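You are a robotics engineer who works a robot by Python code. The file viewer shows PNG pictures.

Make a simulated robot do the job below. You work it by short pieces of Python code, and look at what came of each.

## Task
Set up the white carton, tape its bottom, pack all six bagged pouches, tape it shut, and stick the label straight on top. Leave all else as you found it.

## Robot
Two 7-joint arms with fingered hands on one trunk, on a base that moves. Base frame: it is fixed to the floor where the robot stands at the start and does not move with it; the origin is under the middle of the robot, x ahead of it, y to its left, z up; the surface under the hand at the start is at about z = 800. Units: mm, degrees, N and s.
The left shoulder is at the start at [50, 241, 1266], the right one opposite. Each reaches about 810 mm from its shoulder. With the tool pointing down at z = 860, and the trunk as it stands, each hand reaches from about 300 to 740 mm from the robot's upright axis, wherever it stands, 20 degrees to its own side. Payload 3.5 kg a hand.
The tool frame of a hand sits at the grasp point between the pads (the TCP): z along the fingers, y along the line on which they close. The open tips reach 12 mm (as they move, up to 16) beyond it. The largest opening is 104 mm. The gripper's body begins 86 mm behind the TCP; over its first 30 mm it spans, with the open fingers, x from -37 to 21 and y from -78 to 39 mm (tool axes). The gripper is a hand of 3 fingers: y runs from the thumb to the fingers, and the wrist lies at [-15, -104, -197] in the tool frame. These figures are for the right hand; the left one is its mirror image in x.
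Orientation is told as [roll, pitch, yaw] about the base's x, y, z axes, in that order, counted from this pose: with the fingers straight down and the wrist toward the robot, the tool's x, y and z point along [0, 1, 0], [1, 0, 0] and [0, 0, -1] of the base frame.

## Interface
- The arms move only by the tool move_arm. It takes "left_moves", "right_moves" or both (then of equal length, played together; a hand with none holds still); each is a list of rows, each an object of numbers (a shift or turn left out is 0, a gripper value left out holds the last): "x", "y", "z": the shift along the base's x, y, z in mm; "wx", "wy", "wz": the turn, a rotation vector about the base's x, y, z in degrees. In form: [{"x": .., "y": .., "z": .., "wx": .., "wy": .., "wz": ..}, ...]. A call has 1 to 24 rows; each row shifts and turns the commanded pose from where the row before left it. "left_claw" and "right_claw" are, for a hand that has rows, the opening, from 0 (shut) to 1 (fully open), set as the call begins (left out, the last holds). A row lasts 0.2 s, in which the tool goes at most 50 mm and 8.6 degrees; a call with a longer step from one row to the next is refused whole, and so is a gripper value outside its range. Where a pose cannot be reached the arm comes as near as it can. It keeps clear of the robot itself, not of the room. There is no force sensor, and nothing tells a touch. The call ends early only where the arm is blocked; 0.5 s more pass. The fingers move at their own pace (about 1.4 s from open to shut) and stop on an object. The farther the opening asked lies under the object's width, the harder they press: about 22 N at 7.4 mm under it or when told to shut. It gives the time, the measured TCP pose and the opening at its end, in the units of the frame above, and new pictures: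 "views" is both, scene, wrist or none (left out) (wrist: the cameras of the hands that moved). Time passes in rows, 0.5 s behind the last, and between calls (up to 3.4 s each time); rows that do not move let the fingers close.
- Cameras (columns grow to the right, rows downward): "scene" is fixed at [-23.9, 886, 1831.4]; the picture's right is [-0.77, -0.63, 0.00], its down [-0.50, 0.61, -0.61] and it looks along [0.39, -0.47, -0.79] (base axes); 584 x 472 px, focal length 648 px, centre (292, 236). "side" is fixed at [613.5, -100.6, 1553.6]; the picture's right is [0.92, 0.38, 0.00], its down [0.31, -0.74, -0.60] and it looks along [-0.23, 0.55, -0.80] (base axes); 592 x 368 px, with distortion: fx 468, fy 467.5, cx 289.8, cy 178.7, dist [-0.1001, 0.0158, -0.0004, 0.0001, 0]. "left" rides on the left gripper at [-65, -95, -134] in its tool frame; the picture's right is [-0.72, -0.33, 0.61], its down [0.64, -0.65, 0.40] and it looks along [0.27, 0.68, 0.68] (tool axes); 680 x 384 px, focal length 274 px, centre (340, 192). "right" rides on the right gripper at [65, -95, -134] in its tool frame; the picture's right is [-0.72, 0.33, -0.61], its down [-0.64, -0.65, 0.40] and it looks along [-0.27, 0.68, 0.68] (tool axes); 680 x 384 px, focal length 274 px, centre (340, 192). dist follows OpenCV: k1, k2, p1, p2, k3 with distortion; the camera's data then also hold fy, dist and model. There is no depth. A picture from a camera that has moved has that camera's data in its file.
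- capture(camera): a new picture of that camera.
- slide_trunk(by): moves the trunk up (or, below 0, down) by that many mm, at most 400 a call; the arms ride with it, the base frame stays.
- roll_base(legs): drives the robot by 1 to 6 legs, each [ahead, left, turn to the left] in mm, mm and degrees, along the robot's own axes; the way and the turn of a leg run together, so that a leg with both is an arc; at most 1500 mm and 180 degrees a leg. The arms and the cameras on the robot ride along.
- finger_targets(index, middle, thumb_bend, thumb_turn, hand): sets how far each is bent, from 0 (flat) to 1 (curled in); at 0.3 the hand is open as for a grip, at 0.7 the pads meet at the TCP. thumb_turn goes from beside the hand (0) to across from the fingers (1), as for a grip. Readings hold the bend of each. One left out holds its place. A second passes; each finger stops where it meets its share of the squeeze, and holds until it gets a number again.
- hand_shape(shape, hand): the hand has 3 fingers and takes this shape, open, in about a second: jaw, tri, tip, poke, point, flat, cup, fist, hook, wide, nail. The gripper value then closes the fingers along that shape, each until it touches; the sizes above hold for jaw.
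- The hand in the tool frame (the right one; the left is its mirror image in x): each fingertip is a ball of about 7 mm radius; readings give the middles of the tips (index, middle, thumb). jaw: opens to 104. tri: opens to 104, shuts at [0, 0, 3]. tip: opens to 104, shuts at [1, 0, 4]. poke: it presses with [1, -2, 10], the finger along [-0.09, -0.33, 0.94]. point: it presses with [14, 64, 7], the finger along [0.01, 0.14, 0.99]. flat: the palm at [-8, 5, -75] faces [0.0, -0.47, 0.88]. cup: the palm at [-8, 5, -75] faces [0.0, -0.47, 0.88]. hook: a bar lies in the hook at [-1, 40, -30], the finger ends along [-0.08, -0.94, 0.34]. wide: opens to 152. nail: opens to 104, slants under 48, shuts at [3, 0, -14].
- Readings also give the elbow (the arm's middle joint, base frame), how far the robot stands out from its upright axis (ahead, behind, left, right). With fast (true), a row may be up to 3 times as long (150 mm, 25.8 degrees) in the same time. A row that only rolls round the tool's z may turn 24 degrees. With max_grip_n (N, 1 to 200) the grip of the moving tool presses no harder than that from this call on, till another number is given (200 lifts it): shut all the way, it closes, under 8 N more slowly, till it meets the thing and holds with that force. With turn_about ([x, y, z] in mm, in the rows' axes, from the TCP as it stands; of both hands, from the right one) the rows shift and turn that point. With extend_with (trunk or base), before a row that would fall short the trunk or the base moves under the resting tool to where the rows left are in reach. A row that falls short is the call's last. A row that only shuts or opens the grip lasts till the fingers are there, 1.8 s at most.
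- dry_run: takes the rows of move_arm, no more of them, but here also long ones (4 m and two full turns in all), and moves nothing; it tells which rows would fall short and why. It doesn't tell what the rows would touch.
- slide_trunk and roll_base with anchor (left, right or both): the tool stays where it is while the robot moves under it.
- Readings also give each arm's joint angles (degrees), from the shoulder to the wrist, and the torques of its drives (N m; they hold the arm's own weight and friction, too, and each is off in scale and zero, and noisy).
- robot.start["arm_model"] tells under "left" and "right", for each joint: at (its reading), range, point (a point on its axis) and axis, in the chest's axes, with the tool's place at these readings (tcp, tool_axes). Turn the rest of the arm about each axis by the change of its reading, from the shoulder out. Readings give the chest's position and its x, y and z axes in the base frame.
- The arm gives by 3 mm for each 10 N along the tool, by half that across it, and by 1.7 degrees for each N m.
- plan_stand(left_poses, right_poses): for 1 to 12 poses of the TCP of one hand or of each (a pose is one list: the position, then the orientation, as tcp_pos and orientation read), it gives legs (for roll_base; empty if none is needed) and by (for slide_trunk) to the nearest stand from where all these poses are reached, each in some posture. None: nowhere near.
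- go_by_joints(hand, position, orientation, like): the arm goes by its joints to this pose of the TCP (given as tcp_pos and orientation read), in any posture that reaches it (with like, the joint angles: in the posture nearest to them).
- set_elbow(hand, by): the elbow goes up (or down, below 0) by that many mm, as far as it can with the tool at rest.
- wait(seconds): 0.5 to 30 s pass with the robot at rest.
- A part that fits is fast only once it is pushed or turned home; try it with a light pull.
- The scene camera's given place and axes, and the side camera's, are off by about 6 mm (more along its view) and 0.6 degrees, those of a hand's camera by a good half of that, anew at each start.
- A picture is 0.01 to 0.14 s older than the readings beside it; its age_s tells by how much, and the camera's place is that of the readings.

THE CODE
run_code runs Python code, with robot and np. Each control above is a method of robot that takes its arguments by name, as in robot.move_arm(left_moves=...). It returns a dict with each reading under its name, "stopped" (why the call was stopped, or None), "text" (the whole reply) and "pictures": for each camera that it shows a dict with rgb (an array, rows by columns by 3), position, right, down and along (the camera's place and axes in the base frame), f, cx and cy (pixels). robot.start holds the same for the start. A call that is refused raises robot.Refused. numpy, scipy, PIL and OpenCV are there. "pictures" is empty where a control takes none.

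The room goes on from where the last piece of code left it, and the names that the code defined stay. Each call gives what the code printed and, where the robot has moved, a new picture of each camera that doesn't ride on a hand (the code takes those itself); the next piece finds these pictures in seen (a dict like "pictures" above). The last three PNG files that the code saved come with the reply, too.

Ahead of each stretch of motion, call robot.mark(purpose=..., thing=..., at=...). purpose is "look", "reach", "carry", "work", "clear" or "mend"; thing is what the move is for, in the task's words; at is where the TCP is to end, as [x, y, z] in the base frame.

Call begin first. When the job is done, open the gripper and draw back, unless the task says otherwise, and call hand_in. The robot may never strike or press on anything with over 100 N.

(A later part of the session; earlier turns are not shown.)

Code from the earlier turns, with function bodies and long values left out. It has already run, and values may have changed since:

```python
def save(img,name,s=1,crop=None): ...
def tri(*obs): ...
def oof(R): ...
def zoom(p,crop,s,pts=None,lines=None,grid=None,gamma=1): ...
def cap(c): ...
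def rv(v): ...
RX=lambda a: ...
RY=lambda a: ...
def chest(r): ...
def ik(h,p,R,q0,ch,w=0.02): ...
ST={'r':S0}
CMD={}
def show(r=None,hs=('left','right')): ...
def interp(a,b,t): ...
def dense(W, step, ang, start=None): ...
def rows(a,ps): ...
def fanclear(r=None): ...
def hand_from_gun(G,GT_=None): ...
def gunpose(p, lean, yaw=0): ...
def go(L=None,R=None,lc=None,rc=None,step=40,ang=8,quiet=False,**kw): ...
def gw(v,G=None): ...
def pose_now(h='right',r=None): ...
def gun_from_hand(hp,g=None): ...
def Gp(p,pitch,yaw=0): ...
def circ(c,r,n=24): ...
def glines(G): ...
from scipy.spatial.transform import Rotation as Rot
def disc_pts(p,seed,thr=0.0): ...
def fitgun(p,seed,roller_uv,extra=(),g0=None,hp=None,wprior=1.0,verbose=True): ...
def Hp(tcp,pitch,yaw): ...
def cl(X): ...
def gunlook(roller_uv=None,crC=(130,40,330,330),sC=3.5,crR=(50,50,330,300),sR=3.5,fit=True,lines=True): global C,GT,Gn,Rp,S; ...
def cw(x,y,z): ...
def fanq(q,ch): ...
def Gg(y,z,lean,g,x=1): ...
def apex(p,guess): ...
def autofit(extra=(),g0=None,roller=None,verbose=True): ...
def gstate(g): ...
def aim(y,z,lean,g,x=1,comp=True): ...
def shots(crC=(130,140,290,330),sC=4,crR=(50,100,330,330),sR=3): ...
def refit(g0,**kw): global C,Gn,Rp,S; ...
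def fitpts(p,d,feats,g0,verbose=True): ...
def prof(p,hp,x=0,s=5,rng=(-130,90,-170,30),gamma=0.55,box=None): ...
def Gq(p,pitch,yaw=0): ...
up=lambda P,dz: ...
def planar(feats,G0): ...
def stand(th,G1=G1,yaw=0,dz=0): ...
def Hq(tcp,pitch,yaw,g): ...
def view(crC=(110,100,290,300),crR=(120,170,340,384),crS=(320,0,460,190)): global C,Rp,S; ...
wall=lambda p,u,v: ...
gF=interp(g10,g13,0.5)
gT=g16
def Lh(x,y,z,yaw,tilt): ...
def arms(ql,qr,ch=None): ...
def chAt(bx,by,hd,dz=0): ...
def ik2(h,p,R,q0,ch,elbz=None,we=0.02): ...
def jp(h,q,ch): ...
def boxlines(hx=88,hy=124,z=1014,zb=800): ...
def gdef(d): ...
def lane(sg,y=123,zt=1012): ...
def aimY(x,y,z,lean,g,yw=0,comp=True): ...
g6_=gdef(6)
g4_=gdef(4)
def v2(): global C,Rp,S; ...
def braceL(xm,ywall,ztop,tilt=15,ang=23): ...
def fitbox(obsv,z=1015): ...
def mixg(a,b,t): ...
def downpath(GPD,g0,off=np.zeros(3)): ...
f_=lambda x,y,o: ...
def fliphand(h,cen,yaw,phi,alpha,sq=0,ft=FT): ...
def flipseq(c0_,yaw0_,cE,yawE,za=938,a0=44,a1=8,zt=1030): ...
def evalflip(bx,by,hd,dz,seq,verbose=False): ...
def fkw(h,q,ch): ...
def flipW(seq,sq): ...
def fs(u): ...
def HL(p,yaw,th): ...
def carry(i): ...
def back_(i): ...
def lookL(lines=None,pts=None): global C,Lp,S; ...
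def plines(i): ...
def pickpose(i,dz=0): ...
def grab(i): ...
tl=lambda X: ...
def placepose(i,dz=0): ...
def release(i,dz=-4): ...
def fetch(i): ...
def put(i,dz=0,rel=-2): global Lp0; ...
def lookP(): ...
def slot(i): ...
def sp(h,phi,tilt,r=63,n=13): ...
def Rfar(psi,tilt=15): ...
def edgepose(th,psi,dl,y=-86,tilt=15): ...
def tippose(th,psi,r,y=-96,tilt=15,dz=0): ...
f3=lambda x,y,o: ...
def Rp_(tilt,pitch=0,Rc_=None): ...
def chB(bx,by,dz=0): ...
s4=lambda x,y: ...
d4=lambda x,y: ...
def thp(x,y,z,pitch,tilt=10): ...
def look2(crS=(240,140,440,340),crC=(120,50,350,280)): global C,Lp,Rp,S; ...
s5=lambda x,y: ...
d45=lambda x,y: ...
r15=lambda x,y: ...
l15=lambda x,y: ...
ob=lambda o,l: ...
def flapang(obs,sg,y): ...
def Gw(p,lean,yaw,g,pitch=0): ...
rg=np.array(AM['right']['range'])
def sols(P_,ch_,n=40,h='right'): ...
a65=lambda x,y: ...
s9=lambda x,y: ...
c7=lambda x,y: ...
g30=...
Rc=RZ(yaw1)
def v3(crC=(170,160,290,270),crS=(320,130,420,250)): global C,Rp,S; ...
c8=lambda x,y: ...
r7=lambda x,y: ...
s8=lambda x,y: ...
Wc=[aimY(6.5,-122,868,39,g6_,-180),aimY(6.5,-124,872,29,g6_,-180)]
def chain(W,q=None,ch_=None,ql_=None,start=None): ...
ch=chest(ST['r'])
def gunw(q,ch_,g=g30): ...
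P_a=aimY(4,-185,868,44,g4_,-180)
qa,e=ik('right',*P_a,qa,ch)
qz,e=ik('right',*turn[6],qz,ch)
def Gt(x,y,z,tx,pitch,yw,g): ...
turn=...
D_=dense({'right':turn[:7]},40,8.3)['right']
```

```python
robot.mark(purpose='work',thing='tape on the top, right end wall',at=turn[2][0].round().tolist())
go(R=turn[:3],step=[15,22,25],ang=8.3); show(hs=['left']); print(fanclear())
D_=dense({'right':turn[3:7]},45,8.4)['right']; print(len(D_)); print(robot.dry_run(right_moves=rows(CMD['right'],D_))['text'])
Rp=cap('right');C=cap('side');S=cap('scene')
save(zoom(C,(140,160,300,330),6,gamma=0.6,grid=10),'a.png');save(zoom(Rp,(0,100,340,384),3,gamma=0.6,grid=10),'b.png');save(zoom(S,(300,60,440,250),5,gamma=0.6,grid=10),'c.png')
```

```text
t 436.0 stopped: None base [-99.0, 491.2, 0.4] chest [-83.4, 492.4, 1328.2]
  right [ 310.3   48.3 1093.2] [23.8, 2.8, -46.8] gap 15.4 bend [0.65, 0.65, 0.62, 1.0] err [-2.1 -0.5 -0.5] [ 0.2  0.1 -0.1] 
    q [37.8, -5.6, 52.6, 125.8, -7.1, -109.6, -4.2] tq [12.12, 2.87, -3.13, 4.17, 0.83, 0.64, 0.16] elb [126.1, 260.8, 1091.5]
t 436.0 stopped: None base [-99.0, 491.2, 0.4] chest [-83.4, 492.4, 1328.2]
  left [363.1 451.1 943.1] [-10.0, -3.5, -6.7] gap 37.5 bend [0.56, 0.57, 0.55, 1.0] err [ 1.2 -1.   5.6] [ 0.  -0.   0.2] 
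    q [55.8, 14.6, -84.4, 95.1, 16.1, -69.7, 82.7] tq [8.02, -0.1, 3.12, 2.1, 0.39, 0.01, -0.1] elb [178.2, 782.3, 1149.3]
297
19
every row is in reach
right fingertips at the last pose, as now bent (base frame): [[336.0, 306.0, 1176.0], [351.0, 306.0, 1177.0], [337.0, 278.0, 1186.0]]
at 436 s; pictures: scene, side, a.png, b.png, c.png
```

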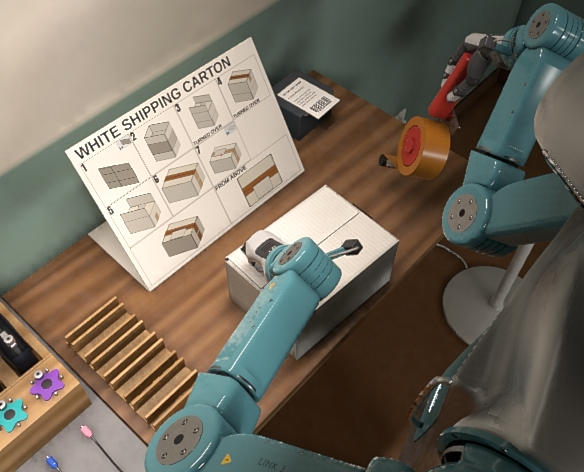

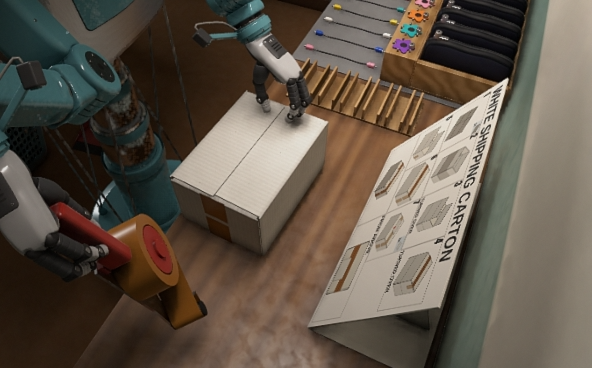

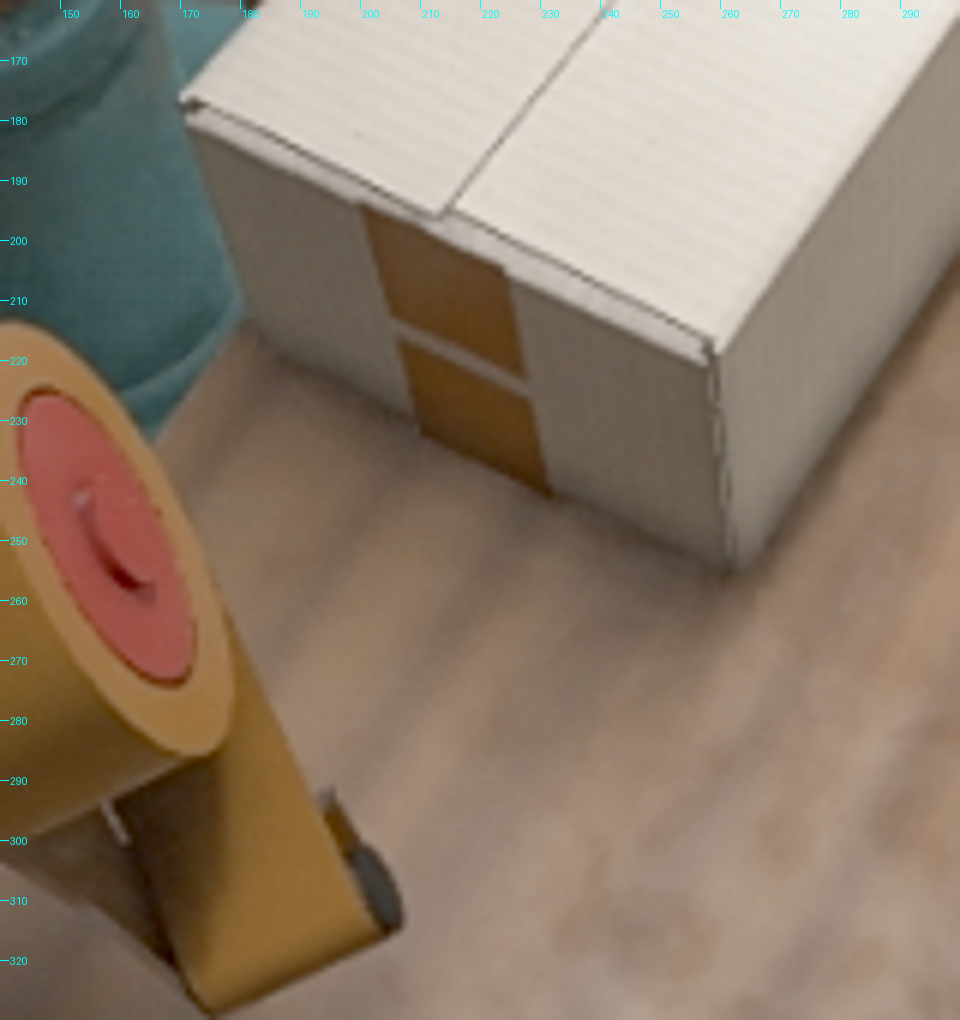

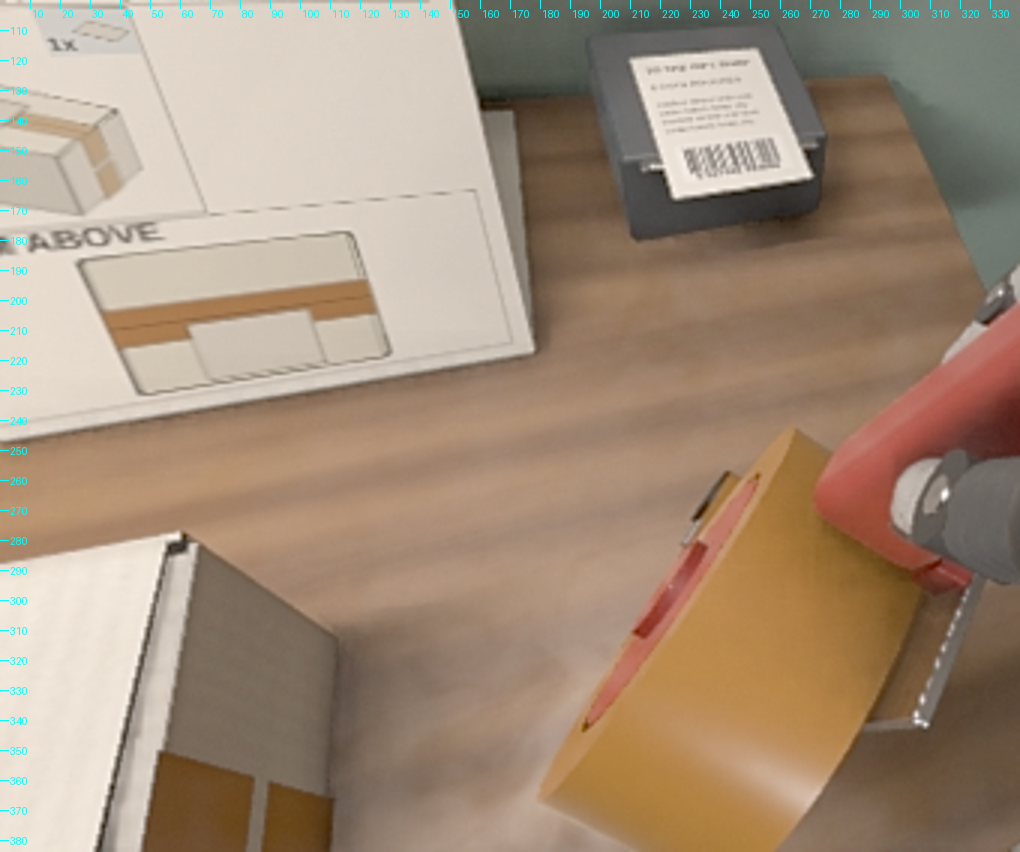

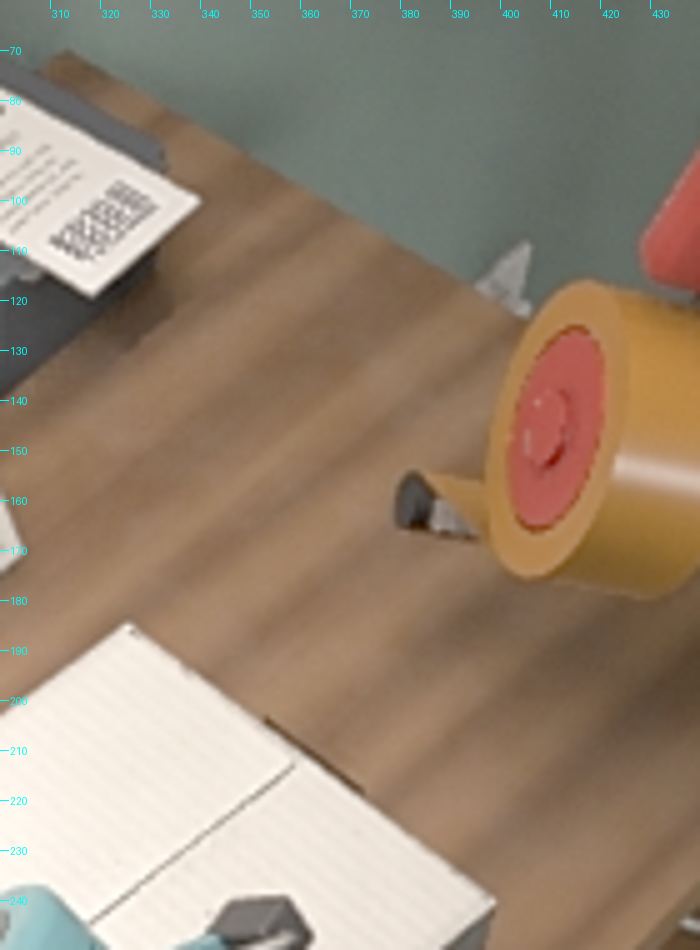

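```python
r3=lambda x,y:(Rp,x/3,100+y/3); c6=lambda x,y:(C,140+x/6,160+y/6); s5b=lambda x,y:(S,300+x/5,60+y/5)
d=np.array([r3(*p)[1:] for p in ((758,475),(586,729))])
g32=fitpts(Rp,d,[(Rp,[0,0,27],r3(709,495)[1:]),(Rp,[-180.6,71,-26],r3(925,727)[1:]),(C,[0,0,27],c6(378,888)[1:]),(C,[-105.5,58.2,28.5],c6(122,533)[1:]),(S,[0,0,27],s5b(412,500)[1:]),(S,[-105.5,58.2,28.5],s5b(541,427)[1:])],g30)
print('vs gF',Rot.from_matrix(g32[1]@gF[1].T).as_rotvec(degrees=True))
Gn=gun_from_hand(pose_now(),g32); hp=pose_now(); print('end in tool',hp[1].T@(gw([-295,29.5,0],Gn)-hp[0]))
save(zoom(Rp,(160,210,340,384),5.5,lines=glines(Gn),grid=10,gamma=0.6),'a.png');save(zoom(C,(30,170,230,340),5,lines=glines(Gn),grid=10,gamma=0.6),'c.png');save(zoom(S,(370,20,500,190),6,lines=glines(Gn),grid=10,gamma=0.6),'b.png')
```

```text
grip [-220.4   28.1    2.4] rot [  2.3 -41.5   3.5] res [ 1.2  0.7  0.1  0.3 -1.2  0.   1.1 -0.1  0.3 -0.6 -0.4 -1.1  2.3 -0.7  1.3 -0.   0.5 -0.3  0.1 -0.1  0. ]
tips in gun [[-216.5   15.4    7.2]
 [-215.6   15.4   -7.3]
 [-218.9   45.8    4.7]]
vs gF [ 2.3 -8.2  3.5]
end in tool [  6.   -6.6 -74.1]
at 436 s; pictures: a.png, c.png, b.png
```

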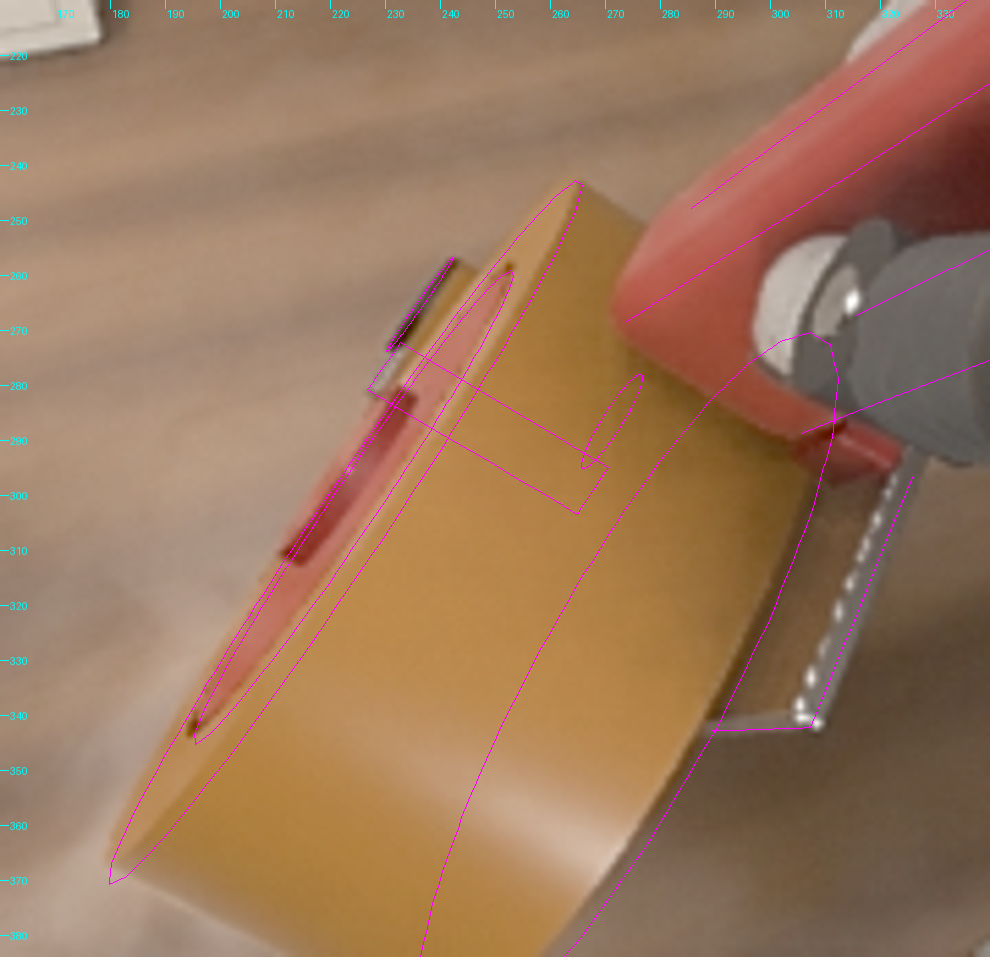

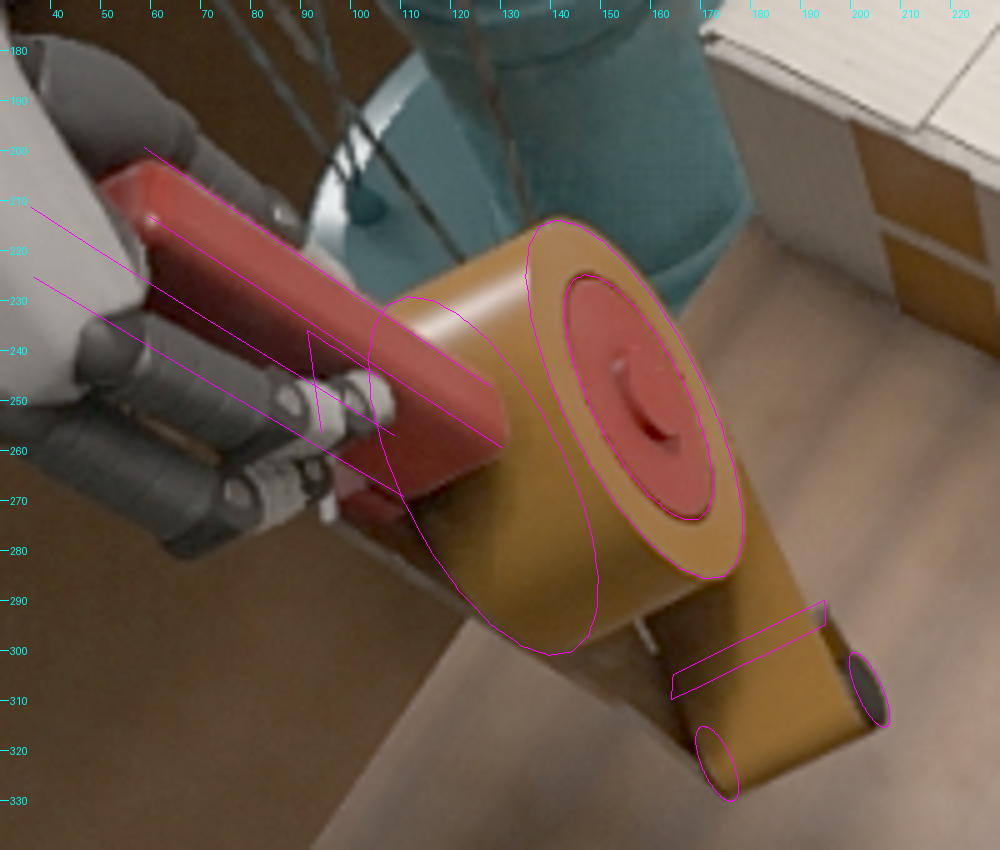

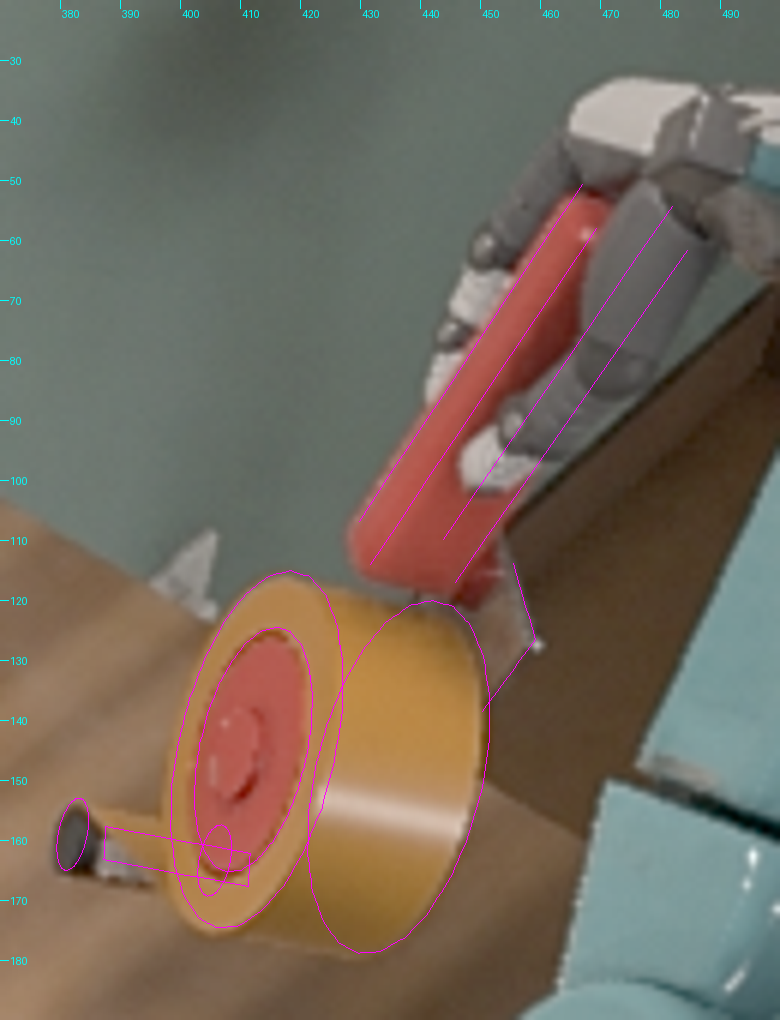

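```python
T2=[Gt(80,-268,912,6,-14,-95,g32),Gt(55,-230,948,-3,-9,-50,g32),Gt(15,-165,970,-12,-2,-14,g32),aimY(1,-116,964,16,g32,0)]
D_=dense({'right':T2},45,8.4)['right']; print(len(D_)); t=robot.dry_run(right_moves=rows(CMD['right'],D_+[aimY(1,-113,941.5,18,g32,0),aimY(1,25,941.5,20,g32,0)]))['text']; print(t)
if t.startswith('every'):
    robot.mark(purpose='carry',thing='tape gun',at=T2[-1][0].round().tolist())
    go(R=T2,step=45,ang=8.4); print(fanclear(),ST['r']['right_fingertips'])
    Rp=cap('right');C=cap('side');S=cap('scene');Lp=cap('left')
    save(zoom(Rp,(160,210,340,384),5.5,grid=10,gamma=0.6),'a.png');save(zoom(C,(140,40,300,240),5,grid=10,gamma=0.6),'c.png');save(zoom(S,(300,60,420,240),5.5,grid=10,gamma=0.6),'b.png')
```

```text
18
every row is in reach
right fingertips at the last pose, as now bent (base frame): [[353.0, 449.0, 1152.0], [368.0, 447.0, 1151.0], [353.0, 421.0, 1165.0]]
t 440.0 stopped: None base [-99.0, 491.2, 0.4] chest [-82.1, 492.0, 1330.3]
  right [ 340.7  281.7 1186.7] [6.3, 19.4, 82.3] gap 15.4 bend [0.65, 0.65, 0.62, 1.0] err [ 1.6 -1.5  0.1] [ 0.6  0.  -0.1] 
    q [73.4, 36.3, -45.3, 93.0, 89.0, -110.3, -26.4] tq [14.71, 1.08, 5.29, 1.64, 0.34, 0.17, 0.08] elb [186.5, 90.1, 1264.4]
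323 [[5.8, 13.2, 3.6], [-10.8, 13.7, 3.4], [1.7, -17.6, 3.0]]
at 440 s; pictures: scene, side, a.png, c.png, b.png
```

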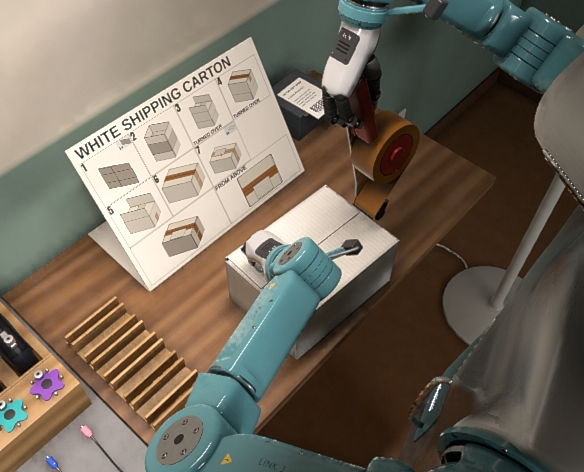

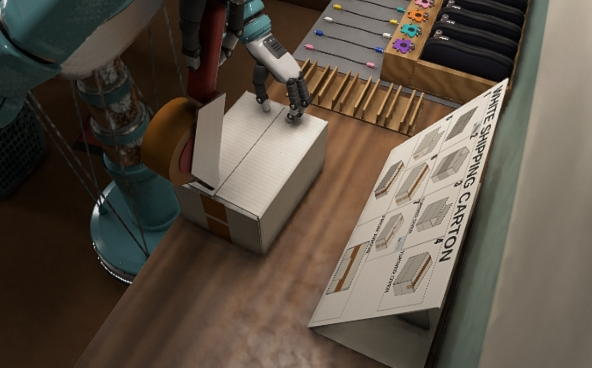

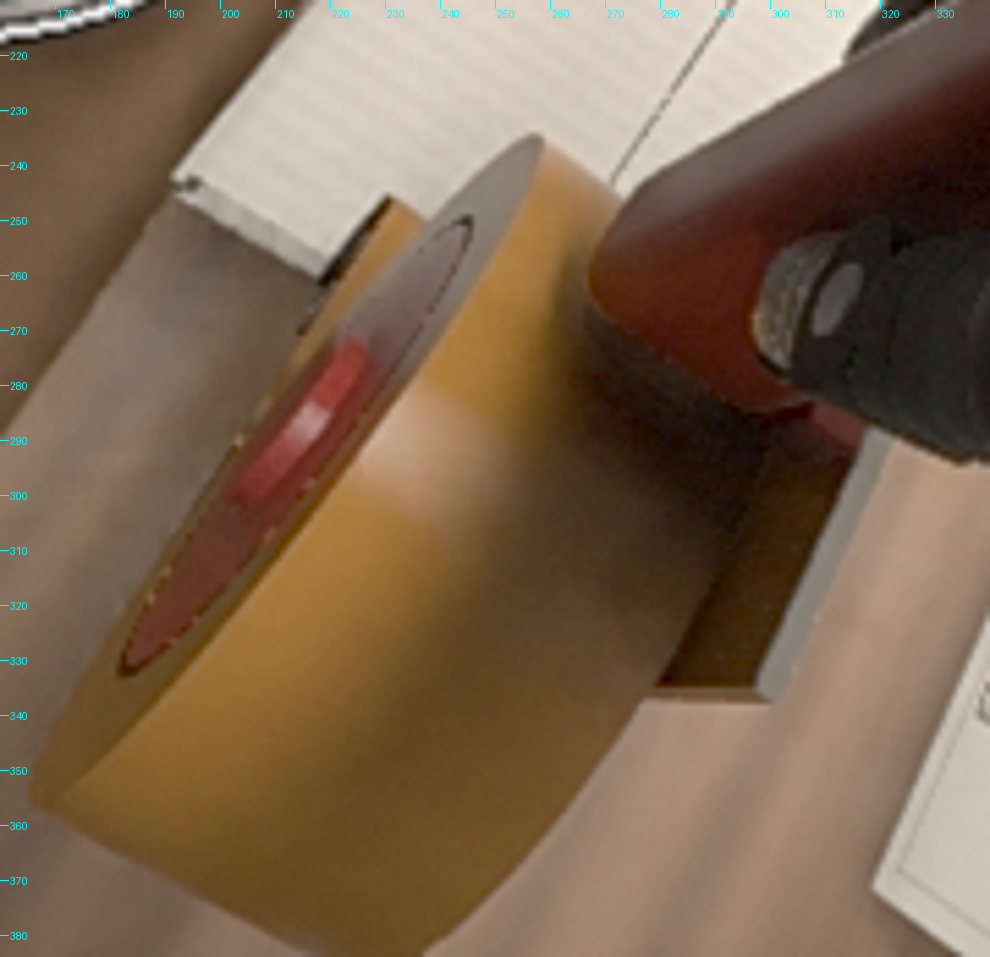

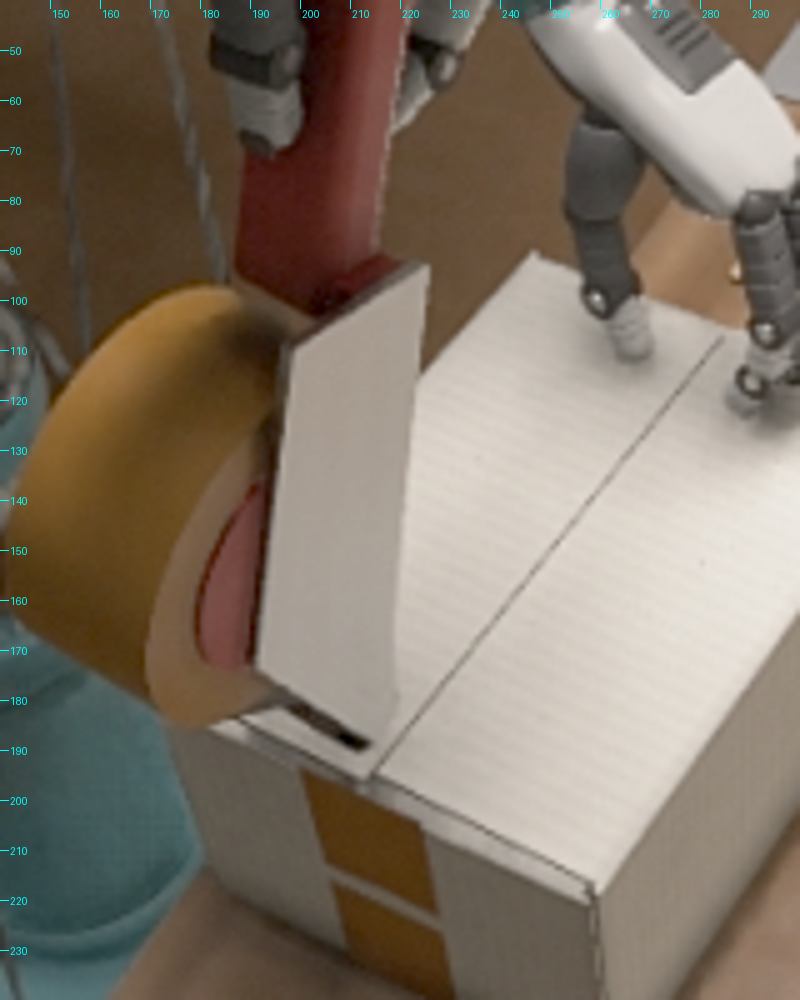

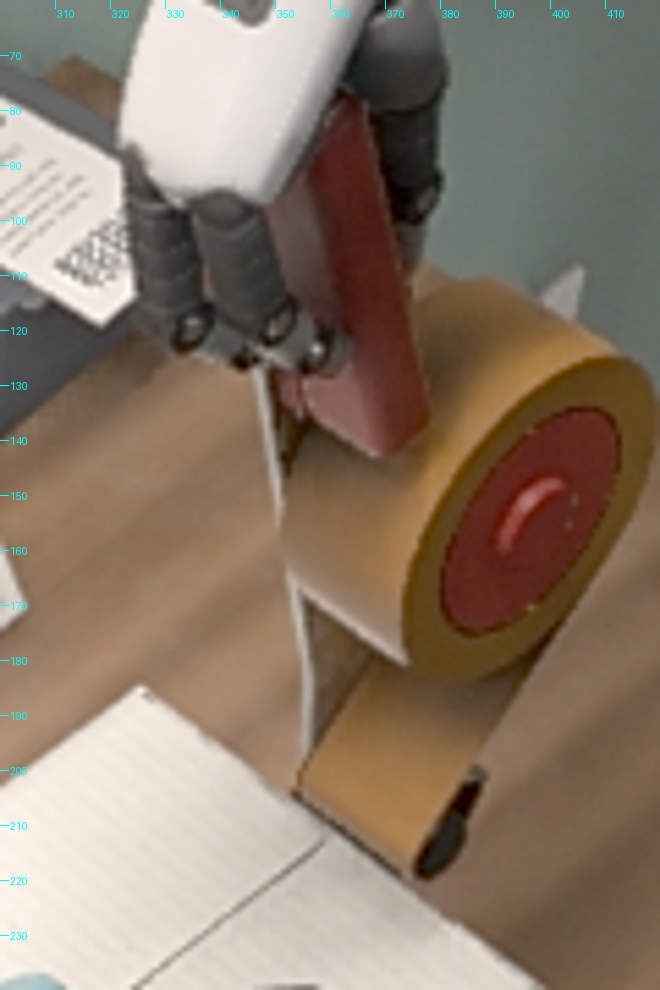

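```python
r55=lambda x,y:(160+x/5.5,210+y/5.5); c5=lambda x,y:(140+x/5,40+y/5); s55=lambda x,y:(300+x/5.5,60+y/5.5)
d=np.array([r55(*p) for p in ((470,217),(123,674),(420,335),(270,535),(180,640),(160,570))])
g33=fitpts(Rp,d,[(Rp,[0,0,27],r55(355,241)),(Rp,[-180.6,71,-26],r55(768,698)),(C,[-180.5,15.7,-25.5],c5(428,266)),(C,[-180.5,71,-25.5],c5(293,347)),(C,[-75.5,73,-27],c5(256,670)),(S,[0,0,27],s55(441,845)),(S,[-105.5,58.2,28.5],s55(541,526))],g32)
print('vs gF',Rot.from_matrix(g33[1]@gF[1].T).as_rotvec(degrees=True)); gstate(g33)
print('gT vs gF',Rot.from_matrix(gT[1]@gF[1].T).as_rotvec(degrees=True),gT[0],gF[0])
hp=pose_now(); print('end in tool',hp[1].T@(gw([-295,29.5,0],gun_from_hand(hp,g33))-hp[0]))
print(cl(tri((Rp,*r55(355,241)),(S,*s55(441,845)))[0]))
```

```text
grip [-221.9   29.1    3.6] rot [  0.5 -35.2   4.3] res [ 0.9  0.1  1.1  0.9  0.2  1.4 -0.6 -0.4 -0.9  0.6 -0.7 -1.3 -1.2 -0.  -1.  -0.7  0.2  1.5 -0.7  0.7  2.1  0.2 -0.2  0.2 -0.   0.1  0. ]
tips in gun [[-217.4   16.3    9.6]
 [-217.5   15.5   -7. ]
 [-220.2   46.9    5. ]]
vs gF [ 0.3 -1.9  3.7]
roller [ -19.3 -113.2  965.7] lean 15.1 s axis [-0.993, 0.067, 0.095]
gT vs gF [-3.6  0.7 -8.4] [-222.7   29.7    3.9] [-223.7   28.1    3.3]
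end in tool [ -3.3  -5.8 -72.9]
[ -45.3 -111.4  971. ]
at 440 s; pictures: none, as the robot has not moved
```

```python
def grot(v,p=(-222.3,29.3,3.6)): return (np.array(p,float),Rot.from_rotvec(np.radians(v)).as_matrix()@gF[1])
gH=grot([0.3,-1.2,3.3]); gT2=grot([-3.6,-0.5,-8.4])
W=[aimY(0,-112,954,12,gH,0),aimY(0,-112,946,12,gH,0),aimY(0,-111,941.5,12.5,interp(gH,gT2,0.1),0)]
robot.mark(purpose='work',thing='tape on the top seam',at=aimY(0,20,941.5,20,gT2,0)[0].round().tolist())
go(R=W,step=[14,8,6],ang=4); print(ST['r']['right_fingertips'])
def v4(crC=(160,100,300,240),crS=(290,110,420,260)):
    global Rp,C,S,Lp
    Rp=cap('right');C=cap('side');S=cap('scene');Lp=cap('left')
    save(zoom(C,crC,7,gamma=0.7,grid=10),'a.png');save(zoom(Rp,(160,200,320,360),6,gamma=0.7,grid=10),'b.png');save(zoom(S,crS,7,gamma=0.7,grid=10),'c.png')
v4()
```

```text
t 441.5 stopped: None base [-99.0, 491.2, 0.4] chest [-82.5, 492.9, 1327.6]
  right [ 334.1  272.8 1166.9] [-0.2, 14.3, 84.5] gap 14.9 bend [0.65, 0.65, 0.62, 1.0] err [-1.8 -1.5 -1. ] [ 0.9 -0.  -0.1] 
    q [69.4, 44.2, -45.7, 101.4, 90.8, -100.4, -32.4] tq [14.11, 2.2, 6.29, 1.9, 0.29, 0.29, -0.01] elb [157.8, 59.5, 1253.1]
[[6.7, 13.2, 4.0], [-10.8, 13.7, 3.4], [0.0, -17.7, 3.1]]
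at 442 s; pictures: scene, side, a.png, b.png, c.png
```

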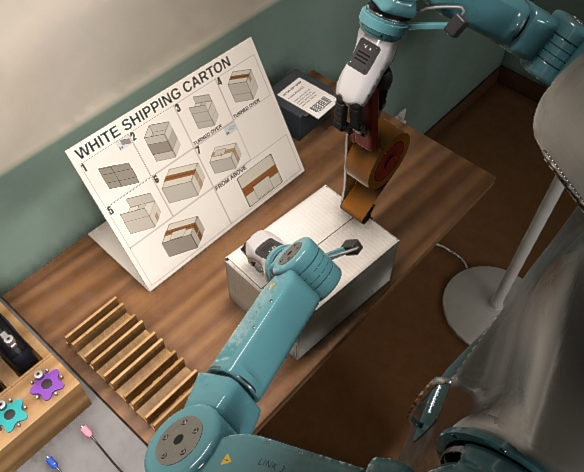

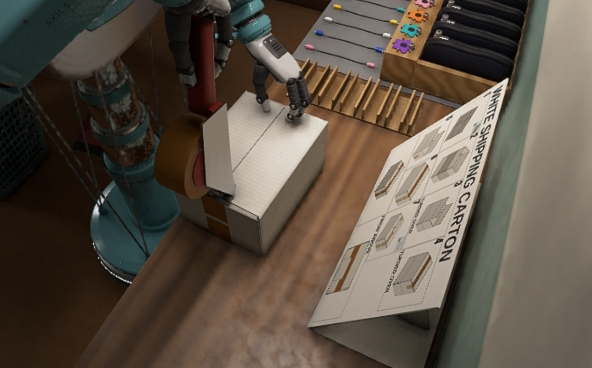

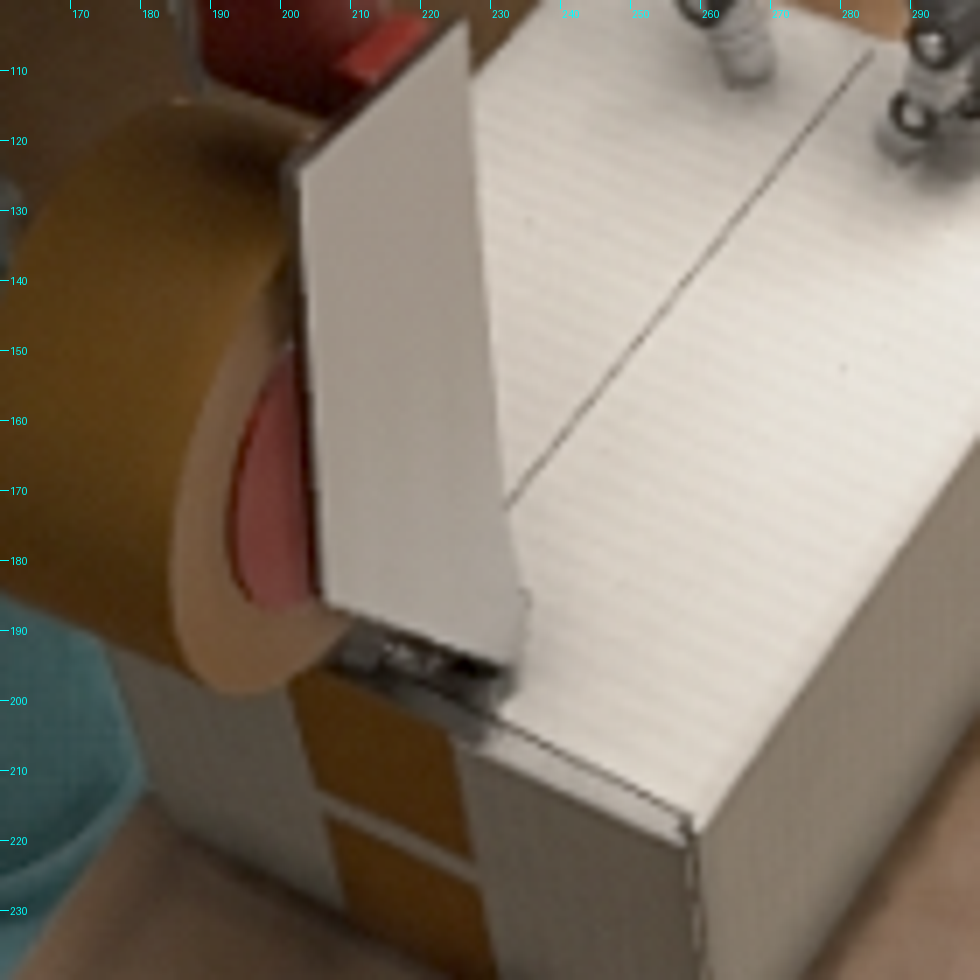

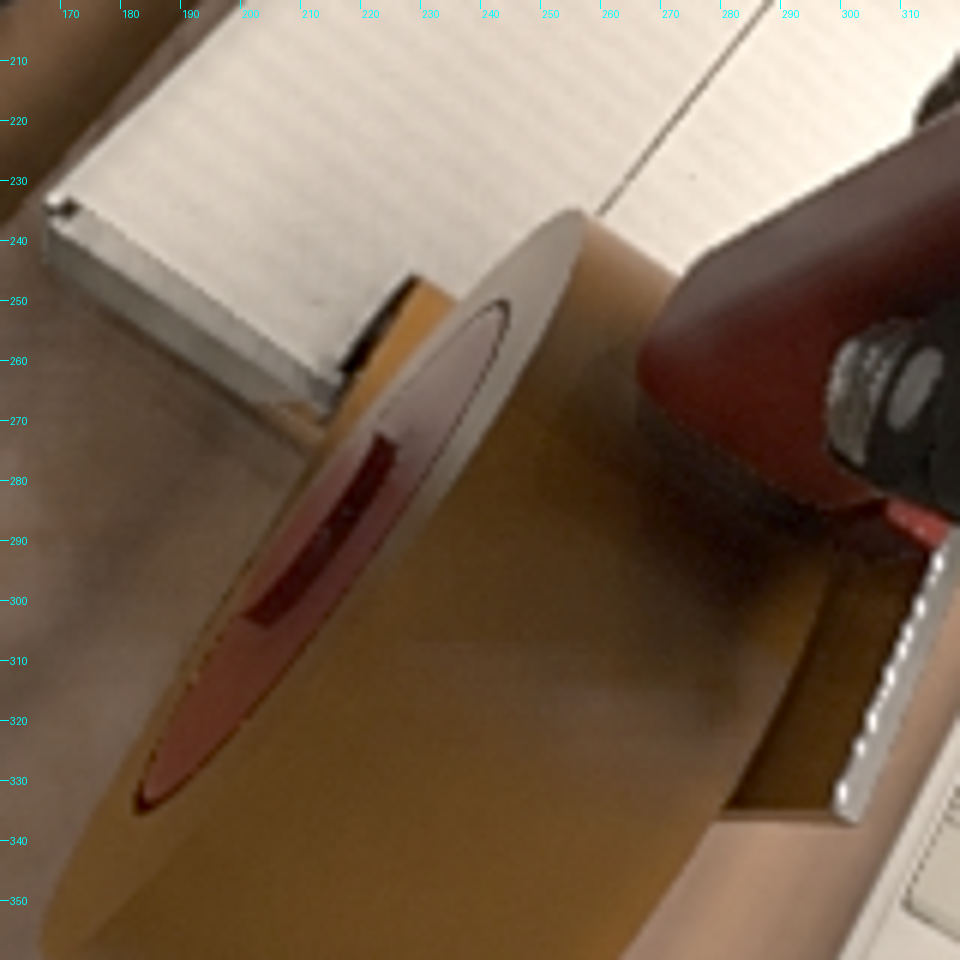

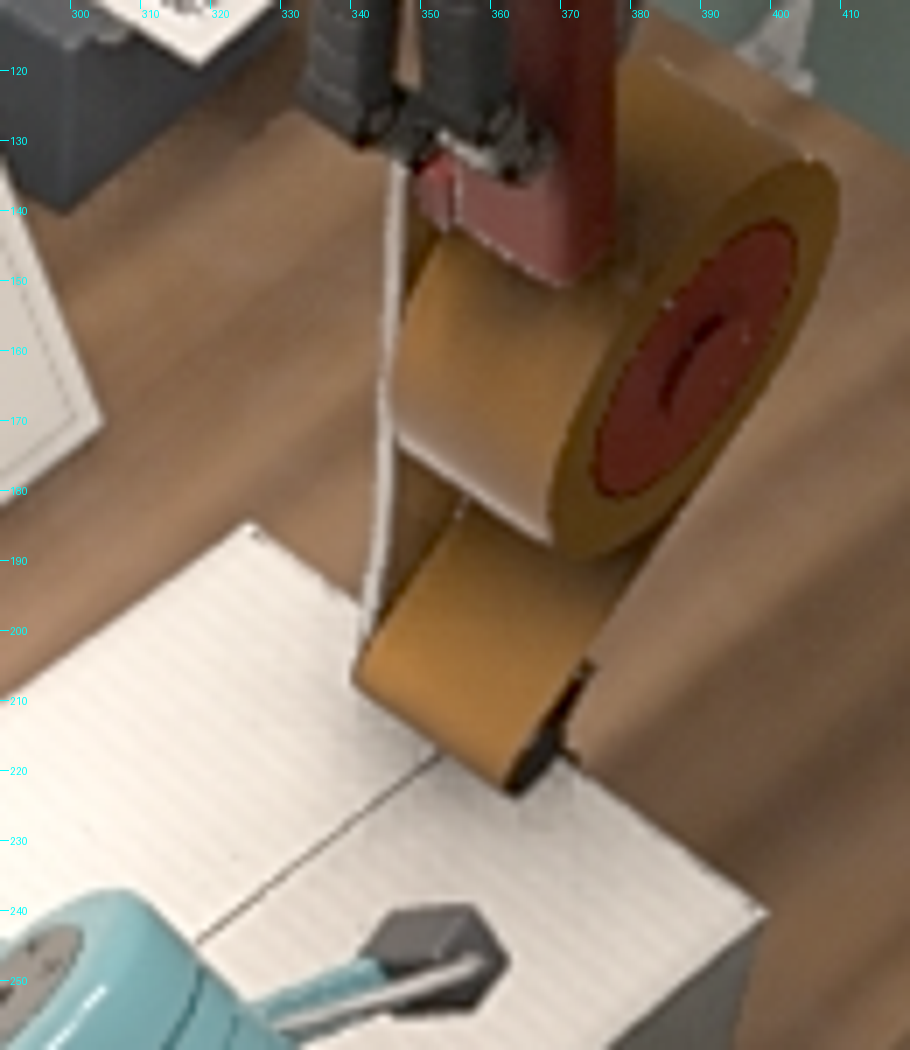

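```python
r6=lambda x,y:(160+x/6,200+y/6); c7b=lambda x,y:(160+x/7,100+y/7); s7=lambda x,y:(290+x/7,110+y/7)
print(cl(tri((Rp,*r6(376,328)),(S,*s7(535,760)))[0]))
d=np.array([r6(*p) for p in ((506,301),(140,812),(470,392),(300,630),(215,750),(190,690))])
g34=fitpts(Rp,d,[(Rp,[0,0,27],r6(376,328)),(Rp,[-180.6,71,-26],r6(852,822)),(C,[-180.5,15.7,-25.5],c7b(467,20)),(C,[-180.5,71,-25.5],c7b(303,172)),(C,[-75.5,73,-27],c7b(324,602)),(S,[0,0,27],s7(535,760)),(S,[-105.5,58.2,28.5],s7(706,369))],g33)
print('vs gF',Rot.from_matrix(g34[1]@gF[1].T).as_rotvec(degrees=True)); gstate(g34)
save(zoom(Lp,(480,0,680,160),5,grid=10,gamma=0.6),'c.png');save(zoom(C,(195,175,245,215),18,gamma=0.45),'a.png')
```

```text
[ -23.7 -105.2  942.6]
grip [-221.6   29.2    4.8] rot [  2.1 -35.5   3.6] res [ 0.4  0.2  2.1  3.   0.7  0.3 -0.1 -1.1 -1.5 -0.6 -1.8 -0.3 -2.5  0.1 -0.8  0.3  0.6  0.3 -0.1  0.3  2.3  0.1  0.   0.2  0.  -0.  -0. ]
tips in gun [[-216.7   16.3   11.4]
 [-217.2   16.    -6.1]
 [-219.7   47.1    5.1]]
vs gF [ 2.  -2.2  3.5]
roller [   2.2 -103.7  943.7] lean 10.3 s axis [-0.999, -0.038, -0.009]
at 442 s; pictures: c.png, a.png
```

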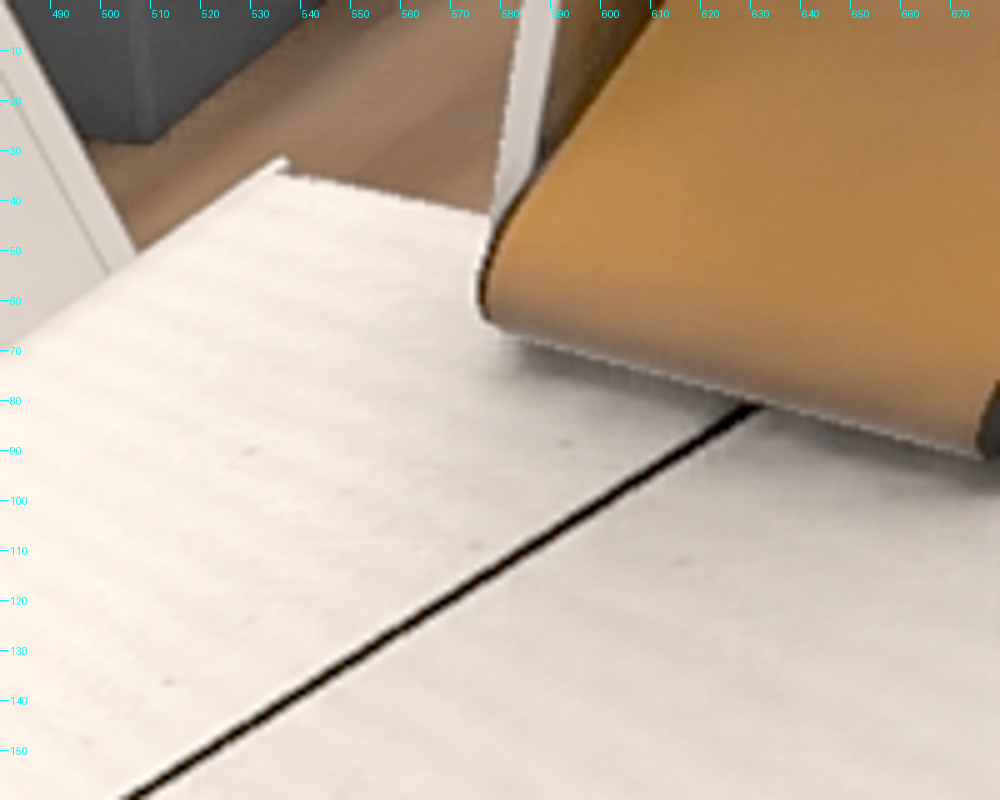

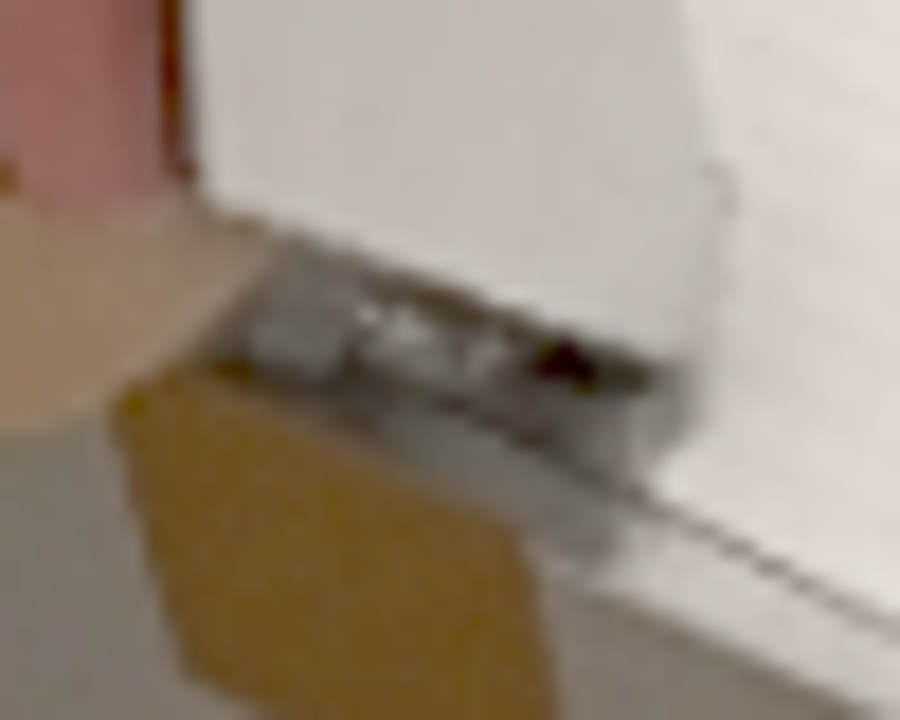

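```python
pR,RR=CMD['right']
go(R=[(pR+Rc@np.array([-1,-10,0.5]),RR),(pR+Rc@np.array([-1,-8,-5.5]),RR)],step=[11,6]); print(ST['r']['right_fingertips'])
v4(); save(zoom(C,(195,175,245,215),18,gamma=0.45),'a.png')
```

```text
t 442.6 stopped: None base [-99.0, 491.2, 0.4] chest [-82.9, 493.2, 1327.7]
  right [ 332.5  265.8 1164.3] [-0.3, 14.7, 84.5] gap 14.9 bend [0.65, 0.65, 0.62, 1.0] err [-1.4 -0.6  1.9] [ 0.5 -0.1 -0. ] 
    q [68.6, 45.5, -45.4, 102.2, 90.9, -100.3, -33.1] tq [12.0, 1.53, 4.46, 1.38, 0.14, 0.06, 0.04] elb [152.8, 50.7, 1250.8]
[[6.7, 13.2, 4.0], [-10.8, 13.7, 3.4], [0.0, -17.7, 3.1]]
at 443 s; pictures: scene, side, b.png, c.png, a.png
```

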